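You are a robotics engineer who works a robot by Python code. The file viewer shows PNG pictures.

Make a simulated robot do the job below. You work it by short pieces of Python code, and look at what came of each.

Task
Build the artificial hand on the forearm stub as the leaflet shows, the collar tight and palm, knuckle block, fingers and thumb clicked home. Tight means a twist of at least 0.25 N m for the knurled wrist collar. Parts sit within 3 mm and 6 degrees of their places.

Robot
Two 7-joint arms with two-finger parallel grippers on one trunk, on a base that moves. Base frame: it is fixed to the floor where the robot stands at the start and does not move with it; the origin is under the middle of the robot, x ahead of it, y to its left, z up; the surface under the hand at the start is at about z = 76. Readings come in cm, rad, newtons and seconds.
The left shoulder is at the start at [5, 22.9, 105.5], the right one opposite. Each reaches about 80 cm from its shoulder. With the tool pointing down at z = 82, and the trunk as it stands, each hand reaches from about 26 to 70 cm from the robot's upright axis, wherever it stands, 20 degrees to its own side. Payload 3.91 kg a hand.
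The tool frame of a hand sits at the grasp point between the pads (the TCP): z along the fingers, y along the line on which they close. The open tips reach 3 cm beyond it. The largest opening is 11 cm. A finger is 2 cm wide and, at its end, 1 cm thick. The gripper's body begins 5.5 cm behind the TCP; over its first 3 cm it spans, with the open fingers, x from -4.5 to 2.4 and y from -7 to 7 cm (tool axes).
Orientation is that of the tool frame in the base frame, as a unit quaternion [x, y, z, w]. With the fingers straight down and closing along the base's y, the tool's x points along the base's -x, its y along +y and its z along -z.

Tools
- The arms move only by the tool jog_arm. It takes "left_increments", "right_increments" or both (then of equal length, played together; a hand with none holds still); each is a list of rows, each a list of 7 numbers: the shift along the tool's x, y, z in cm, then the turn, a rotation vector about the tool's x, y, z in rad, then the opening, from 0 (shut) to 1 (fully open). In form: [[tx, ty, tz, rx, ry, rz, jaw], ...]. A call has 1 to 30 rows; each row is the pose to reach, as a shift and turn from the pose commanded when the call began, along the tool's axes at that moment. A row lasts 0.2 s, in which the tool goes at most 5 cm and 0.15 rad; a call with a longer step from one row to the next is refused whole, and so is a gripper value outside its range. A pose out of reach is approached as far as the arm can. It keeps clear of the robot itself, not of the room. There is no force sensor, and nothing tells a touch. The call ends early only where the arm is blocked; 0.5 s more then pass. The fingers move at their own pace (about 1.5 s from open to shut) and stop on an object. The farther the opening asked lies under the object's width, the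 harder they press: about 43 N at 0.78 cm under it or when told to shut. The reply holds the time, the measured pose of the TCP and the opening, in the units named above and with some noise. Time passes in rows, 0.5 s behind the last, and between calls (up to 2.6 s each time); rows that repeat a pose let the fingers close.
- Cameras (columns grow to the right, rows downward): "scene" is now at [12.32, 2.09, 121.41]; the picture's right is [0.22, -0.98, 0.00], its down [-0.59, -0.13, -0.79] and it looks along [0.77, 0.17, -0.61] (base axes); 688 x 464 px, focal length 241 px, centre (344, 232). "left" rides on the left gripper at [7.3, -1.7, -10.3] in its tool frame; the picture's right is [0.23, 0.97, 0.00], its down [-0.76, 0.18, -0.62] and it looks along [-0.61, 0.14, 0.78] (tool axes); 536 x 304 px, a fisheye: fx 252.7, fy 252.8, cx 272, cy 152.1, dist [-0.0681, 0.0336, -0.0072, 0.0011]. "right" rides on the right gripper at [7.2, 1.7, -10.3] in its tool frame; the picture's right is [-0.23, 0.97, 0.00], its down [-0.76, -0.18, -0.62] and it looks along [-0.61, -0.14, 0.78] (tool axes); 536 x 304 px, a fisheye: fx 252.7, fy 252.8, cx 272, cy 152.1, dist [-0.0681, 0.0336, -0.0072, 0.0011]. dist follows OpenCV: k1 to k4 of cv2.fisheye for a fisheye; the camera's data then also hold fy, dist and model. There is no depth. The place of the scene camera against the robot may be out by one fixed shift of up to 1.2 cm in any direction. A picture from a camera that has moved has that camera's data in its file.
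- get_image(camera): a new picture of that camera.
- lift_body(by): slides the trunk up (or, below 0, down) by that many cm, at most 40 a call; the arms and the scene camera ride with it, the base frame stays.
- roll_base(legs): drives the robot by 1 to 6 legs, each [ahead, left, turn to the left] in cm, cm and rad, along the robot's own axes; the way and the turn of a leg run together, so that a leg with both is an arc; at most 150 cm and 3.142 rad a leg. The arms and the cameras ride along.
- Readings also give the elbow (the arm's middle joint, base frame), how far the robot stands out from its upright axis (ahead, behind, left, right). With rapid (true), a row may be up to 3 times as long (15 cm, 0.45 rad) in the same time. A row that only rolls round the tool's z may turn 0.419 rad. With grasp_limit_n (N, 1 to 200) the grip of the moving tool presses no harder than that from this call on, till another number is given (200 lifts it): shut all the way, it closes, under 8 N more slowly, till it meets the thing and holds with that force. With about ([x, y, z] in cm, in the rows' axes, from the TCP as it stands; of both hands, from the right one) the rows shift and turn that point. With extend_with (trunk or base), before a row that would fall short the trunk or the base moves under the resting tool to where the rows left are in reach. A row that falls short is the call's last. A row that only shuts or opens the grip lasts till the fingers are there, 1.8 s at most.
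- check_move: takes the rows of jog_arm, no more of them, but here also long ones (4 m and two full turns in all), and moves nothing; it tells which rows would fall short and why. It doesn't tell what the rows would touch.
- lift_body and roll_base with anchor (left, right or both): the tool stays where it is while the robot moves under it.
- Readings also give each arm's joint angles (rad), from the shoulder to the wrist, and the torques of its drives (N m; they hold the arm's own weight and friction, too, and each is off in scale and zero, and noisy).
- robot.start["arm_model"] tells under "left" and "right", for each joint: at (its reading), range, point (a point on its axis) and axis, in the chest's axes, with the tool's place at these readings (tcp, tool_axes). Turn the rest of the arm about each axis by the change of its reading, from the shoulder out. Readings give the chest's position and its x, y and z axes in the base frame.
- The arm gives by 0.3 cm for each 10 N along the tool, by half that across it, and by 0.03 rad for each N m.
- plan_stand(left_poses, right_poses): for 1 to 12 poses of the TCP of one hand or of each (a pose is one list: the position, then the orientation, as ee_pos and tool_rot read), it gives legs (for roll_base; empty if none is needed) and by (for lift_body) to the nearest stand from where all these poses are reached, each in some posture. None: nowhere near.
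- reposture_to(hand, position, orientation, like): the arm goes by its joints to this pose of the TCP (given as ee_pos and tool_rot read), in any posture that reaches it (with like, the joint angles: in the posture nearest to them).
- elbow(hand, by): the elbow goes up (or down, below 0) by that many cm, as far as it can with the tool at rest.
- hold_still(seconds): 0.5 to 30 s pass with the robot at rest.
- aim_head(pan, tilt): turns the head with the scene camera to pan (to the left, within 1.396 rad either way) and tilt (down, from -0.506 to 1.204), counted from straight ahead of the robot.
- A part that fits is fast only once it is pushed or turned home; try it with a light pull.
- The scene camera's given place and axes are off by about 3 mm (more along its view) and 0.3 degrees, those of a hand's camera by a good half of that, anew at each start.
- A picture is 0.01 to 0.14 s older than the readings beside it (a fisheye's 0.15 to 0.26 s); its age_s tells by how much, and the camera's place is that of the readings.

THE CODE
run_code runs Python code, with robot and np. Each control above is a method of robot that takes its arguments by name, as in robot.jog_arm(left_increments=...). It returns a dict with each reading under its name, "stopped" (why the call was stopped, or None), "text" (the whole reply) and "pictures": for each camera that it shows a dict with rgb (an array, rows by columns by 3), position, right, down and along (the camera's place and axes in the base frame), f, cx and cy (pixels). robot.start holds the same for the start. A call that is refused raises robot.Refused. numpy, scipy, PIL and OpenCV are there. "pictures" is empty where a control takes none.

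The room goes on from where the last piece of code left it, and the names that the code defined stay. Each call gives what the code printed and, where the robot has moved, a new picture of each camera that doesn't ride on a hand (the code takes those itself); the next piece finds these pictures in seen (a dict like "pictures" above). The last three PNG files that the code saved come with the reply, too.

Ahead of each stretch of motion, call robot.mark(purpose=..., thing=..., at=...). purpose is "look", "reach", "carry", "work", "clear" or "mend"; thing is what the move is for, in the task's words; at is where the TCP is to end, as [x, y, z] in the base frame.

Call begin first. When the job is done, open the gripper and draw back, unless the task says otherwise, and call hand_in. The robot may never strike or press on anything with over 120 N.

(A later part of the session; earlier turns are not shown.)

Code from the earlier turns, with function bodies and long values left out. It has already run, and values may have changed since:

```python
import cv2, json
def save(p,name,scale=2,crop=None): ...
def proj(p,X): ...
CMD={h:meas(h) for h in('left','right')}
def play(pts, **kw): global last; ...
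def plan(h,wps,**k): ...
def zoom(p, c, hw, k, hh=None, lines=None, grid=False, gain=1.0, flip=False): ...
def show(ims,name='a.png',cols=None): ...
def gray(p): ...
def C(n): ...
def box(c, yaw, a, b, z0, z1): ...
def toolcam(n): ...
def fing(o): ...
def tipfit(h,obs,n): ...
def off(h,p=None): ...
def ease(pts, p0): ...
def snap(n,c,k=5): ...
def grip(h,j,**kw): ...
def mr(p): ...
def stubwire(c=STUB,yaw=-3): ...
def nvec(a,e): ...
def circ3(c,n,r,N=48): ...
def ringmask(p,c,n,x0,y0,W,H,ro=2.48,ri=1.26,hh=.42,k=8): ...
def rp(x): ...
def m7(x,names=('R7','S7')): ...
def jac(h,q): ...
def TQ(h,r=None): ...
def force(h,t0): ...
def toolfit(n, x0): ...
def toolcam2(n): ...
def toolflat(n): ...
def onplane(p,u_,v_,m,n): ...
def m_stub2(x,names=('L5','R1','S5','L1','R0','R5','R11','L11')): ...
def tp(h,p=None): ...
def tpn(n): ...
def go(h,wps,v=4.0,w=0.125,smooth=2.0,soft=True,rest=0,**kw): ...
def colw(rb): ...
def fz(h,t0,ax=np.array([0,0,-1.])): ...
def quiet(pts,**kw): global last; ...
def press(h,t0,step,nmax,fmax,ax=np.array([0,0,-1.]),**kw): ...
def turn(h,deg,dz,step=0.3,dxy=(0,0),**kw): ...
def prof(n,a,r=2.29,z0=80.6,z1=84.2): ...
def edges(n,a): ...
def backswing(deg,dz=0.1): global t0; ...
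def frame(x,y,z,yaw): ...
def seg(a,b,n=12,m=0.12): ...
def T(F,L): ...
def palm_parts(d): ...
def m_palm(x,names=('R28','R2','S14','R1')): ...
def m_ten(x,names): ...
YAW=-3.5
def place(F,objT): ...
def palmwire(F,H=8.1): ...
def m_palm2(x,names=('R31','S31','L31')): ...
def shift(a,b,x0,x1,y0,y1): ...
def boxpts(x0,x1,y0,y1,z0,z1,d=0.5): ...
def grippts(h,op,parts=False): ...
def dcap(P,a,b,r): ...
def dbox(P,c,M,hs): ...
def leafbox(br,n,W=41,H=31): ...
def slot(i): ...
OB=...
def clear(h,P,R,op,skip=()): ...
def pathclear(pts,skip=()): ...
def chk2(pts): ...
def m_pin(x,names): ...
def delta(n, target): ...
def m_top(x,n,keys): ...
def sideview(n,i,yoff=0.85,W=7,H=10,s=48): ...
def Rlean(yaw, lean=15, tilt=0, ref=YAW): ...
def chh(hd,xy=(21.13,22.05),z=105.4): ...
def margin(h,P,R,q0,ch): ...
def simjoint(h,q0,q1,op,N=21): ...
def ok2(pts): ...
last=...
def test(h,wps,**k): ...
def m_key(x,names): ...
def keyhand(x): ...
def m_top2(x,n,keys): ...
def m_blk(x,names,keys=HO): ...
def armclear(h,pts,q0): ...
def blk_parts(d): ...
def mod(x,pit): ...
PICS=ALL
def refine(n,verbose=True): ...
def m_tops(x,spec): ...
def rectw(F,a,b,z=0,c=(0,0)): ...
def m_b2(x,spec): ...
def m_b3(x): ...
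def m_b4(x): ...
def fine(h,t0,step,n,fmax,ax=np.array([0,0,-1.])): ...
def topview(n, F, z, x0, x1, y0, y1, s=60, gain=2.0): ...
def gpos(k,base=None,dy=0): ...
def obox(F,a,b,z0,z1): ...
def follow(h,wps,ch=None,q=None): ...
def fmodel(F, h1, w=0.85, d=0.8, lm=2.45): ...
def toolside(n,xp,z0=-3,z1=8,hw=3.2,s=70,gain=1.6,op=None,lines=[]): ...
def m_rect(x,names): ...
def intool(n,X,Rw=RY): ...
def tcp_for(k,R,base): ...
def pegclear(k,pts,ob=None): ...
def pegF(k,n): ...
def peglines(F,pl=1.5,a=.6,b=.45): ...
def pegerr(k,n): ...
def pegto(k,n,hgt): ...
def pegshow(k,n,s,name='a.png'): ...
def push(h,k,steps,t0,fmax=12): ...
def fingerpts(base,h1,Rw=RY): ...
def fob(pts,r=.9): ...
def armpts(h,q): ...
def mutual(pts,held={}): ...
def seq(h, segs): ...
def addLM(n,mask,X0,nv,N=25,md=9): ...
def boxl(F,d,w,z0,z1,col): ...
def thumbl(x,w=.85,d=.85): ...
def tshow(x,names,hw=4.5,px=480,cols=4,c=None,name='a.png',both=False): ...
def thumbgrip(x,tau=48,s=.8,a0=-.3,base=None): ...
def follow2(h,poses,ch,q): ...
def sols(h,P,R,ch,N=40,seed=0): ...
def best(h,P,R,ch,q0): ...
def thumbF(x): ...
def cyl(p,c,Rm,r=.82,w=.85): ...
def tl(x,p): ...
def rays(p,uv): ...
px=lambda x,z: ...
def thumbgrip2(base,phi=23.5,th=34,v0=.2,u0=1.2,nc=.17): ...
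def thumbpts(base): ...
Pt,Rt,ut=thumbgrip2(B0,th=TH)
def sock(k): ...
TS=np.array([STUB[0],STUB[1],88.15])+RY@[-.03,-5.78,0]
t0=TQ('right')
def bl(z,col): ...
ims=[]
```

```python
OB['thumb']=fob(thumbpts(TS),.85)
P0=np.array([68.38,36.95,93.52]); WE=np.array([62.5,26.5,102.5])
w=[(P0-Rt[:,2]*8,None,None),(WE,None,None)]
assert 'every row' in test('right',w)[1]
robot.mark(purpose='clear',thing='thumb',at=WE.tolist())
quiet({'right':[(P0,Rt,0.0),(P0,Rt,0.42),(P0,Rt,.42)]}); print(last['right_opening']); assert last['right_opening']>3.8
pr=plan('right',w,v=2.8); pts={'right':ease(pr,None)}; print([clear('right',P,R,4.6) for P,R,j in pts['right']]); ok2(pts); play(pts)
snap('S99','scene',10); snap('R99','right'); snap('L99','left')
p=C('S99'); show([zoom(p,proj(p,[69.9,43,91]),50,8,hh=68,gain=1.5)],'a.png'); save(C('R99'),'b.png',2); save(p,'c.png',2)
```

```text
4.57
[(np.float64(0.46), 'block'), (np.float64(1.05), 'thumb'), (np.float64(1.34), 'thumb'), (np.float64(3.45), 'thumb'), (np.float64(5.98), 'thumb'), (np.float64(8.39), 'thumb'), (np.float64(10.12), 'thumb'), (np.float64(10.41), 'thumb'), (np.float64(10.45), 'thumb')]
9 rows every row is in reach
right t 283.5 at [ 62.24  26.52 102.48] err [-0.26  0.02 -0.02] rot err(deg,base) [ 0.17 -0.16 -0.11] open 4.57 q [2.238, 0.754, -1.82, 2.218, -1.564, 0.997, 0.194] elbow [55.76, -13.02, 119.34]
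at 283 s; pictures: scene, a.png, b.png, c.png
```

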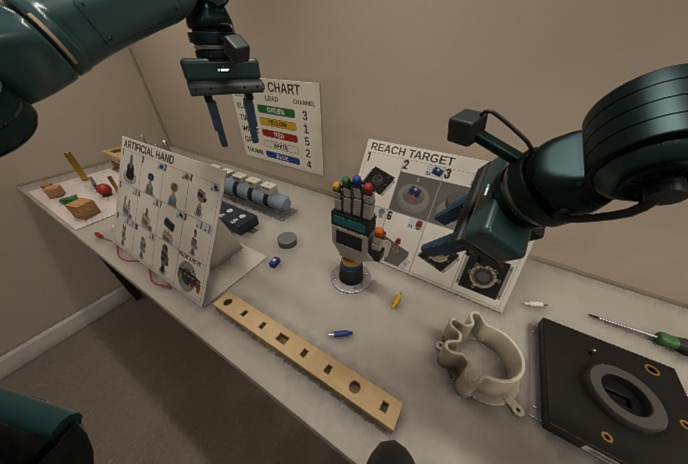

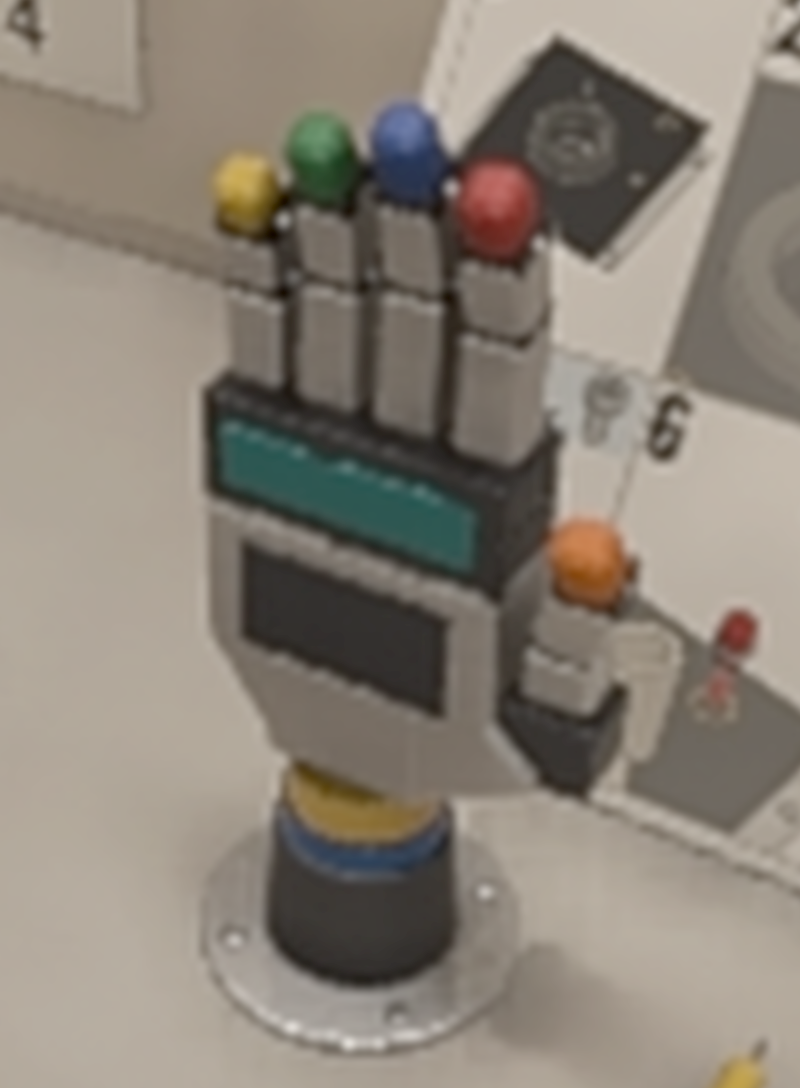

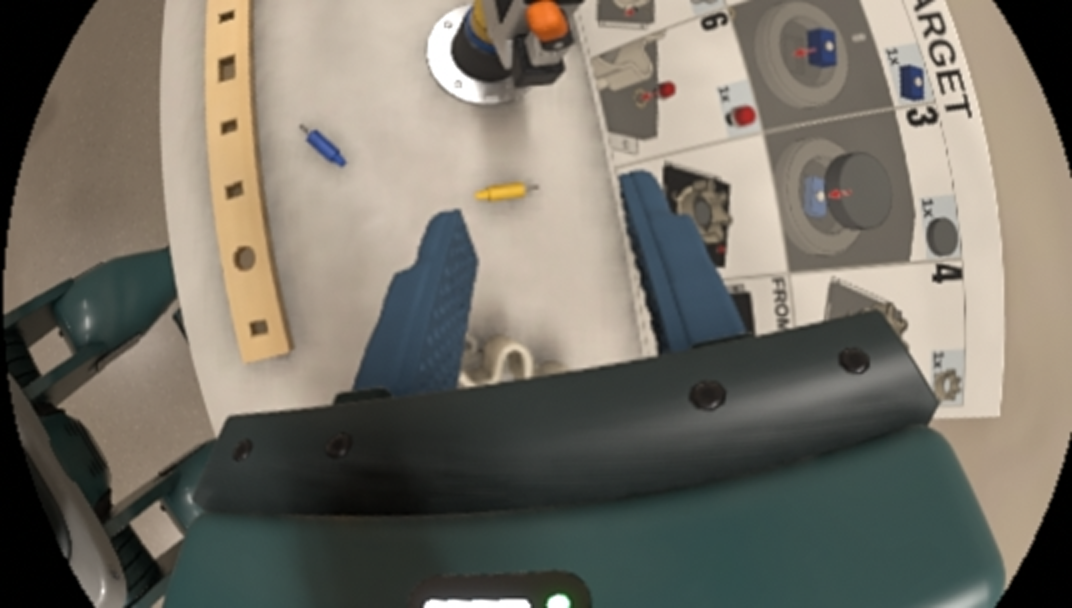

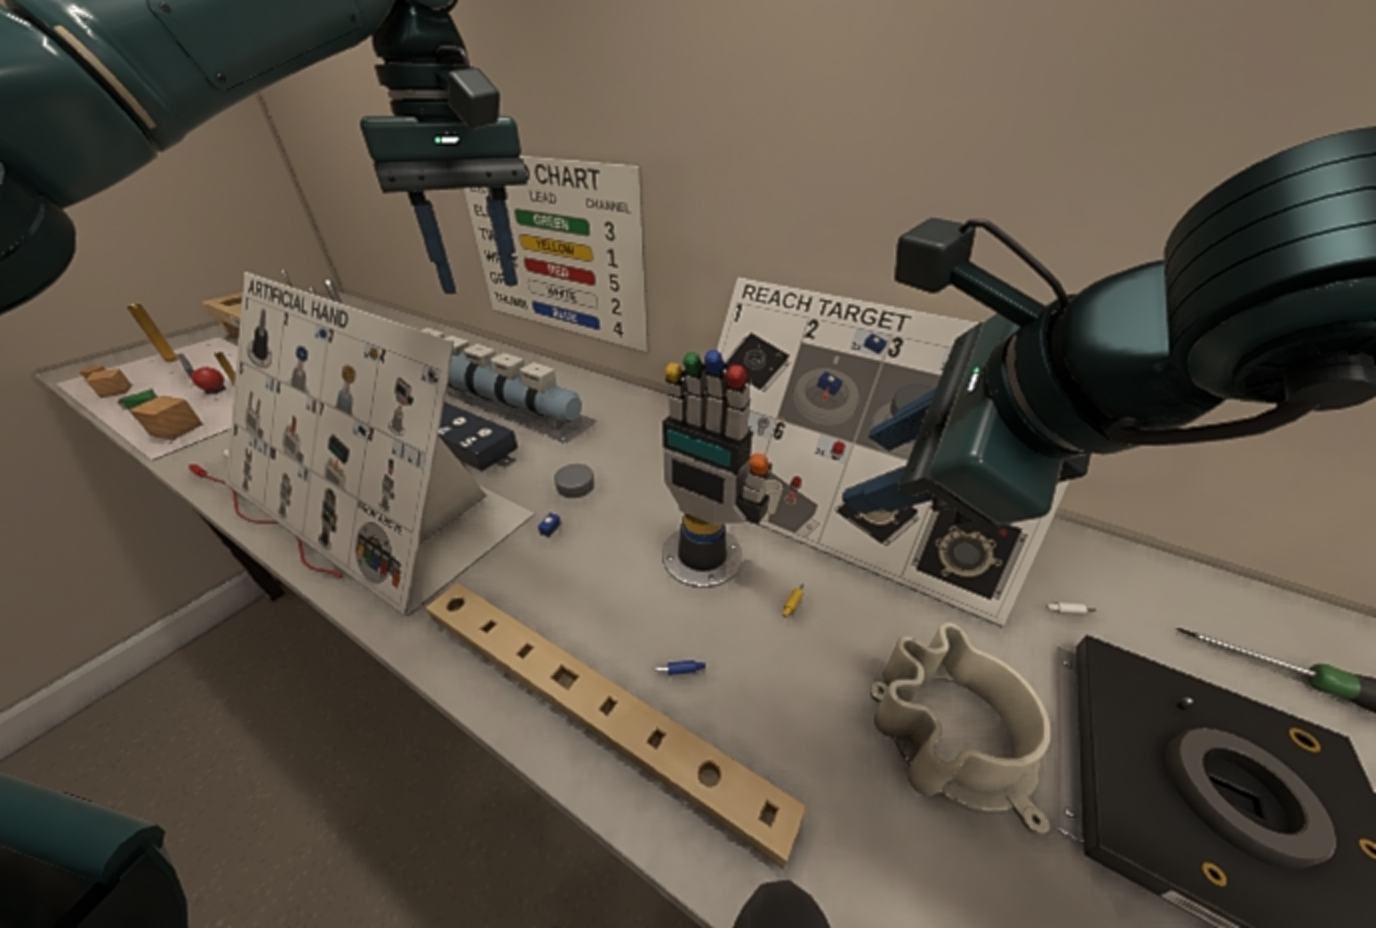

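```python
def shift(n1,n2,c,hw,hh):
    a=gray(C(n1)).astype(np.float32); b=gray(C(n2)).astype(np.float32); x,y=int(c[0]),int(c[1])
    M=np.eye(2,3,dtype=np.float32); M[:,2]=[x-hw,y-hh]
    cc,M=cv2.findTransformECC(a[y-hh:y+hh,x-hw:x+hw].copy(),b,M,cv2.MOTION_TRANSLATION,(3,100,1e-6),None,1); return np.round(M[:,2]-[x-hw,y-hh],2),round(cc,3)
for n in('S73','S89','S99'):
    print(n,'block',shift('S62',n,(349,225),13,6),'palm',shift('S62',n,(350,245),14,10),'collar',shift('S62',n,(351,266),10,6),'ref',shift('S62',n,(286,240),14,12))
for c in((336,190),(346,185),(356,185),(368,192)): print('finger',c,shift('S89','S99',c,5,10))
ims=[]
for n in('R89','R92','R80'):
    p=C(n); ims.append(zoom(p,proj(p,[68.3,41,91.7]),40,7,gain=1.7))
p=C('S99'); ims.append(zoom(p,(180,265),40,7,gain=1.3))
show(ims,'a.png',4)
print([n for n in PICS if n in('LA','LB','LC','L2')])
show([cv2.resize(C(n)['rgb'],None,fx=1.5,fy=1.5,interpolation=cv2.INTER_CUBIC) for n in('LA','LB','LC','L2')],'b.png',2)
show([C('S5')['rgb'],C('S99')['rgb']],'c.png')
```

```text
S73 block (array([-0.33, -1.33]), 0.935) palm (array([-0.05, -0.94]), 0.98) collar (array([ 0.19, -0.86]), 0.958) ref (array([-0.15, -0.78]), 0.993)
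S89 block (array([-1.21, -0.98]), 0.917) palm (array([ 0.3 , -0.27]), 0.992) collar (array([ 0.07, -0.2 ]), 0.94) ref (array([-0.22, -0.32]), 0.987)
S99 block (array([ 0.33, -0.35]), 0.898) palm (array([ 0.23, -0.23]), 0.989) collar (array([-0.01, -0.28]), 0.963) ref (array([-0.13, -0.3 ]), 0.987)
finger (336, 190) (array([-0.08,  0.05]), 0.988)
finger (346, 185) (array([0.09, 0.02]), 0.972)
finger (356, 185) (array([0.15, 0.22]), 0.967)
finger (368, 192) (array([0.04, 0.15]), 0.974)
['LA', 'LB', 'LC', 'L2']
at 283 s; pictures: b.png, c.png
```

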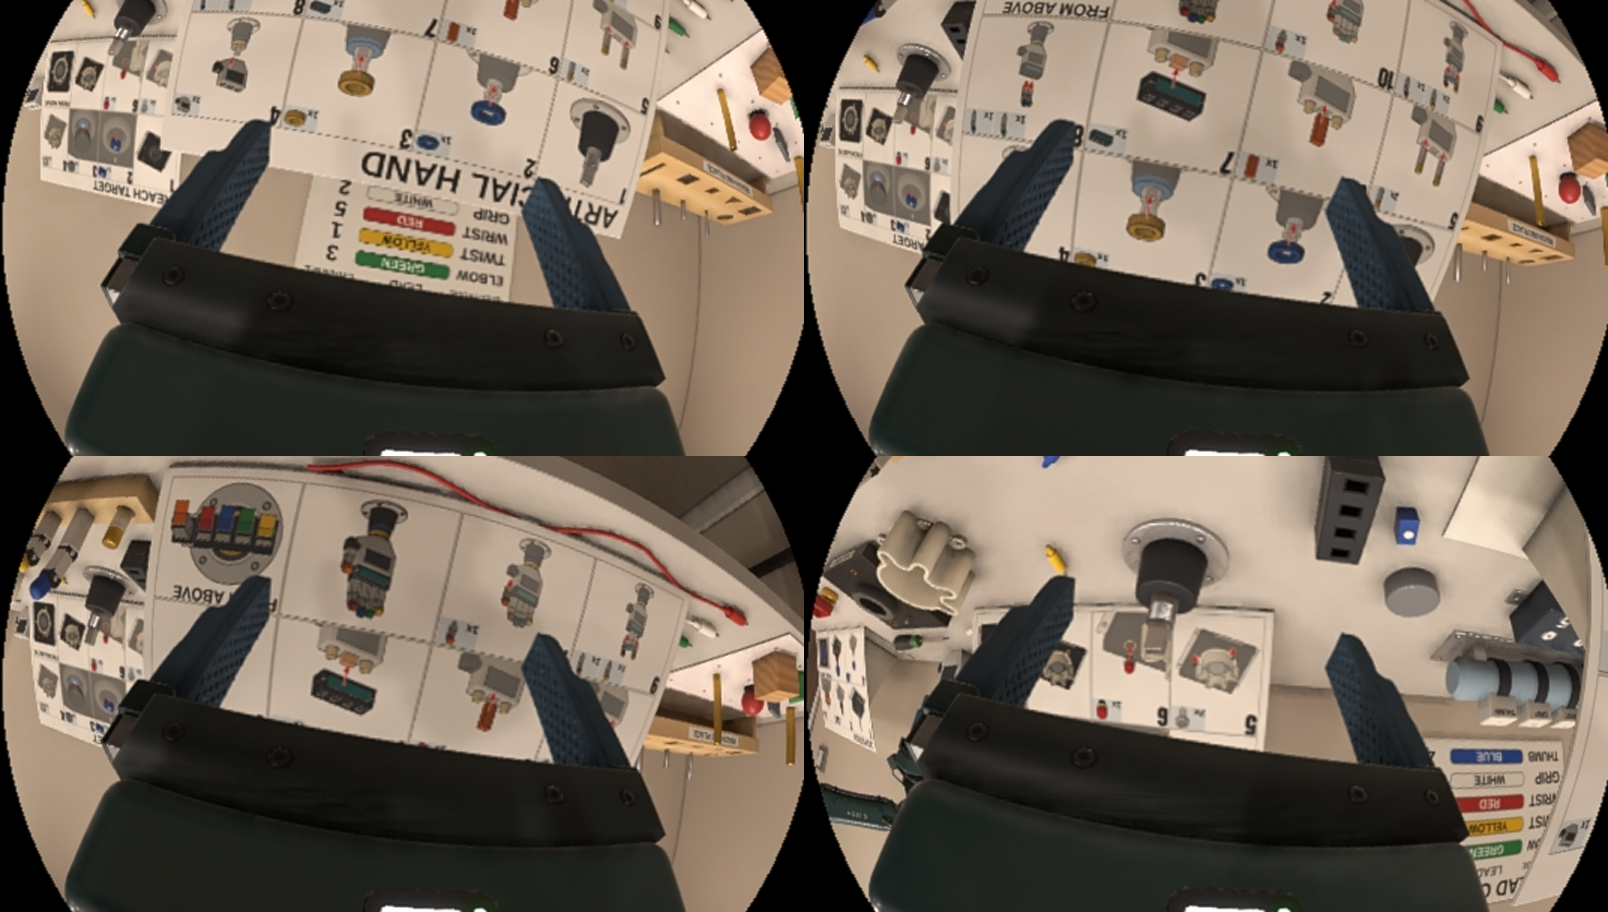

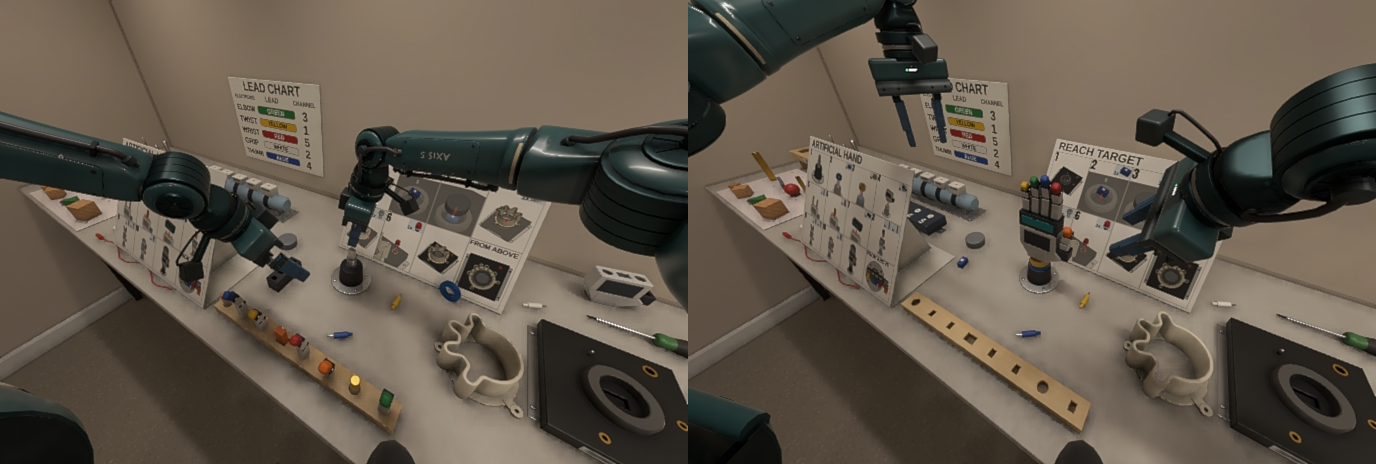

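```python
def teal(n):
    a=C(n)['rgb'].astype(float)[212:240,328:372]; t=np.clip((a[...,1]-a[...,0])/(a.sum(2)+1)-.04,0,.12); yy,xx=np.mgrid[212:240,328:372]; return np.round([(t*xx).sum()/t.sum(),(t*yy).sum()/t.sum()],2)
def pad(n):
    g=gray(C(n))[229:254,334:364].astype(float); t=np.clip((np.percentile(g,85)*.75-g),0,None); t=np.minimum(t,np.percentile(t,70)); m=np.zeros_like(t,np.uint8)
    cv2.fillPoly(m,[np.array([[1,0],[29,8],[29,24],[1,16]])],1); t*=m; yy,xx=np.mgrid[229:254,334:364]; return np.round([(t*xx).sum()/t.sum(),(t*yy).sum()/t.sum()],2)
for n in('S62','S63','S65','S73','S89','S92','S99'): print(n,teal(n),shift('S62',n,(350,245),14,10)[0],np.round(teal(n)-teal('S62')-shift('S62',n,(350,245),14,10)[0],2))
ims=[]
for n in('R89','R80'):
    p=C(n); ims.append(zoom(p,proj(p,[68.3,41,91.7]),40,7,gain=1.7))
p=C('R99'); ims.append(zoom(p,(265,25),40,7,gain=1.6))
show(ims,'seam.png',3)
```

```text
S62 [348.75 223.51] [0. 0.] [0. 0.]
S63 [349.15 223.3 ] [ 0.27 -0.25] [0.13 0.04]
S65 [349.06 223.26] [ 0.28 -0.24] [ 0.03 -0.01]
S73 [349.14 222.65] [-0.05 -0.94] [0.44 0.08]
S89 [349.03 223.29] [ 0.3  -0.27] [-0.02  0.05]
S92 [349.03 222.81] [ 0.32 -0.68] [-0.04 -0.02]
S99 [349.15 223.34] [ 0.23 -0.23] [0.17 0.06]
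at 283 s; pictures: seam.png
```

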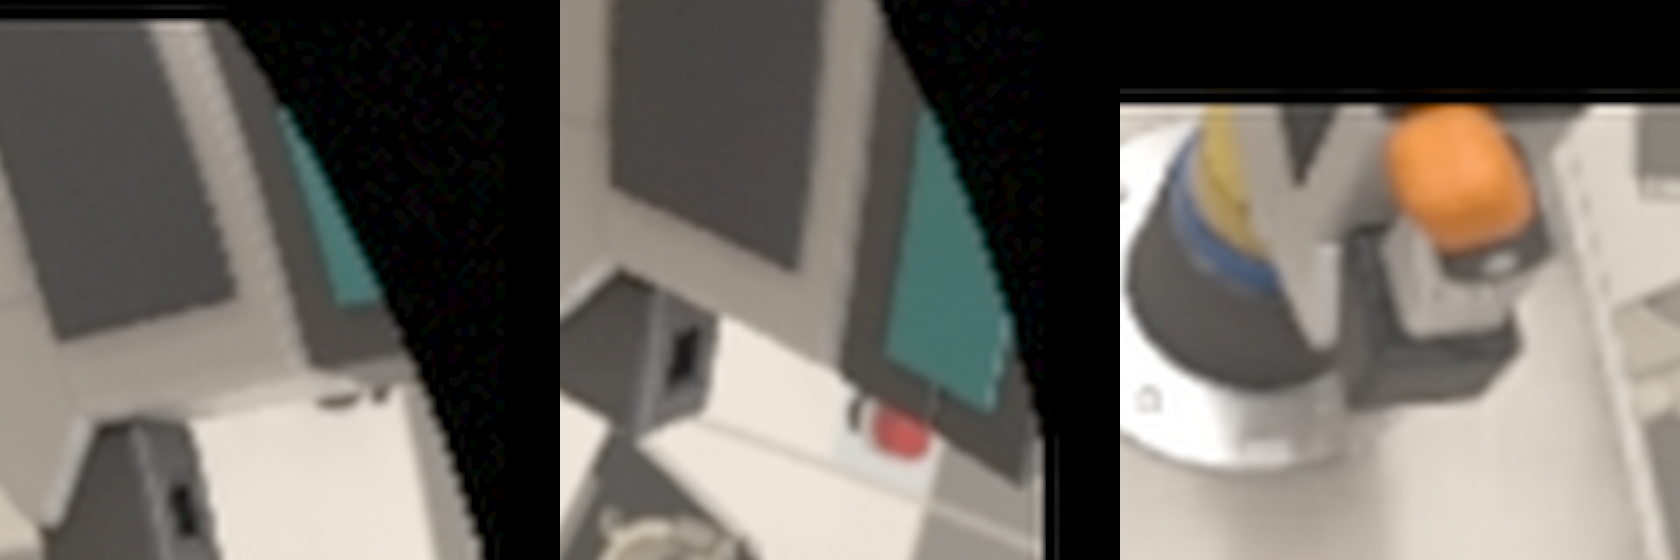

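Request:
hand_in()

```text
Handed in.
```

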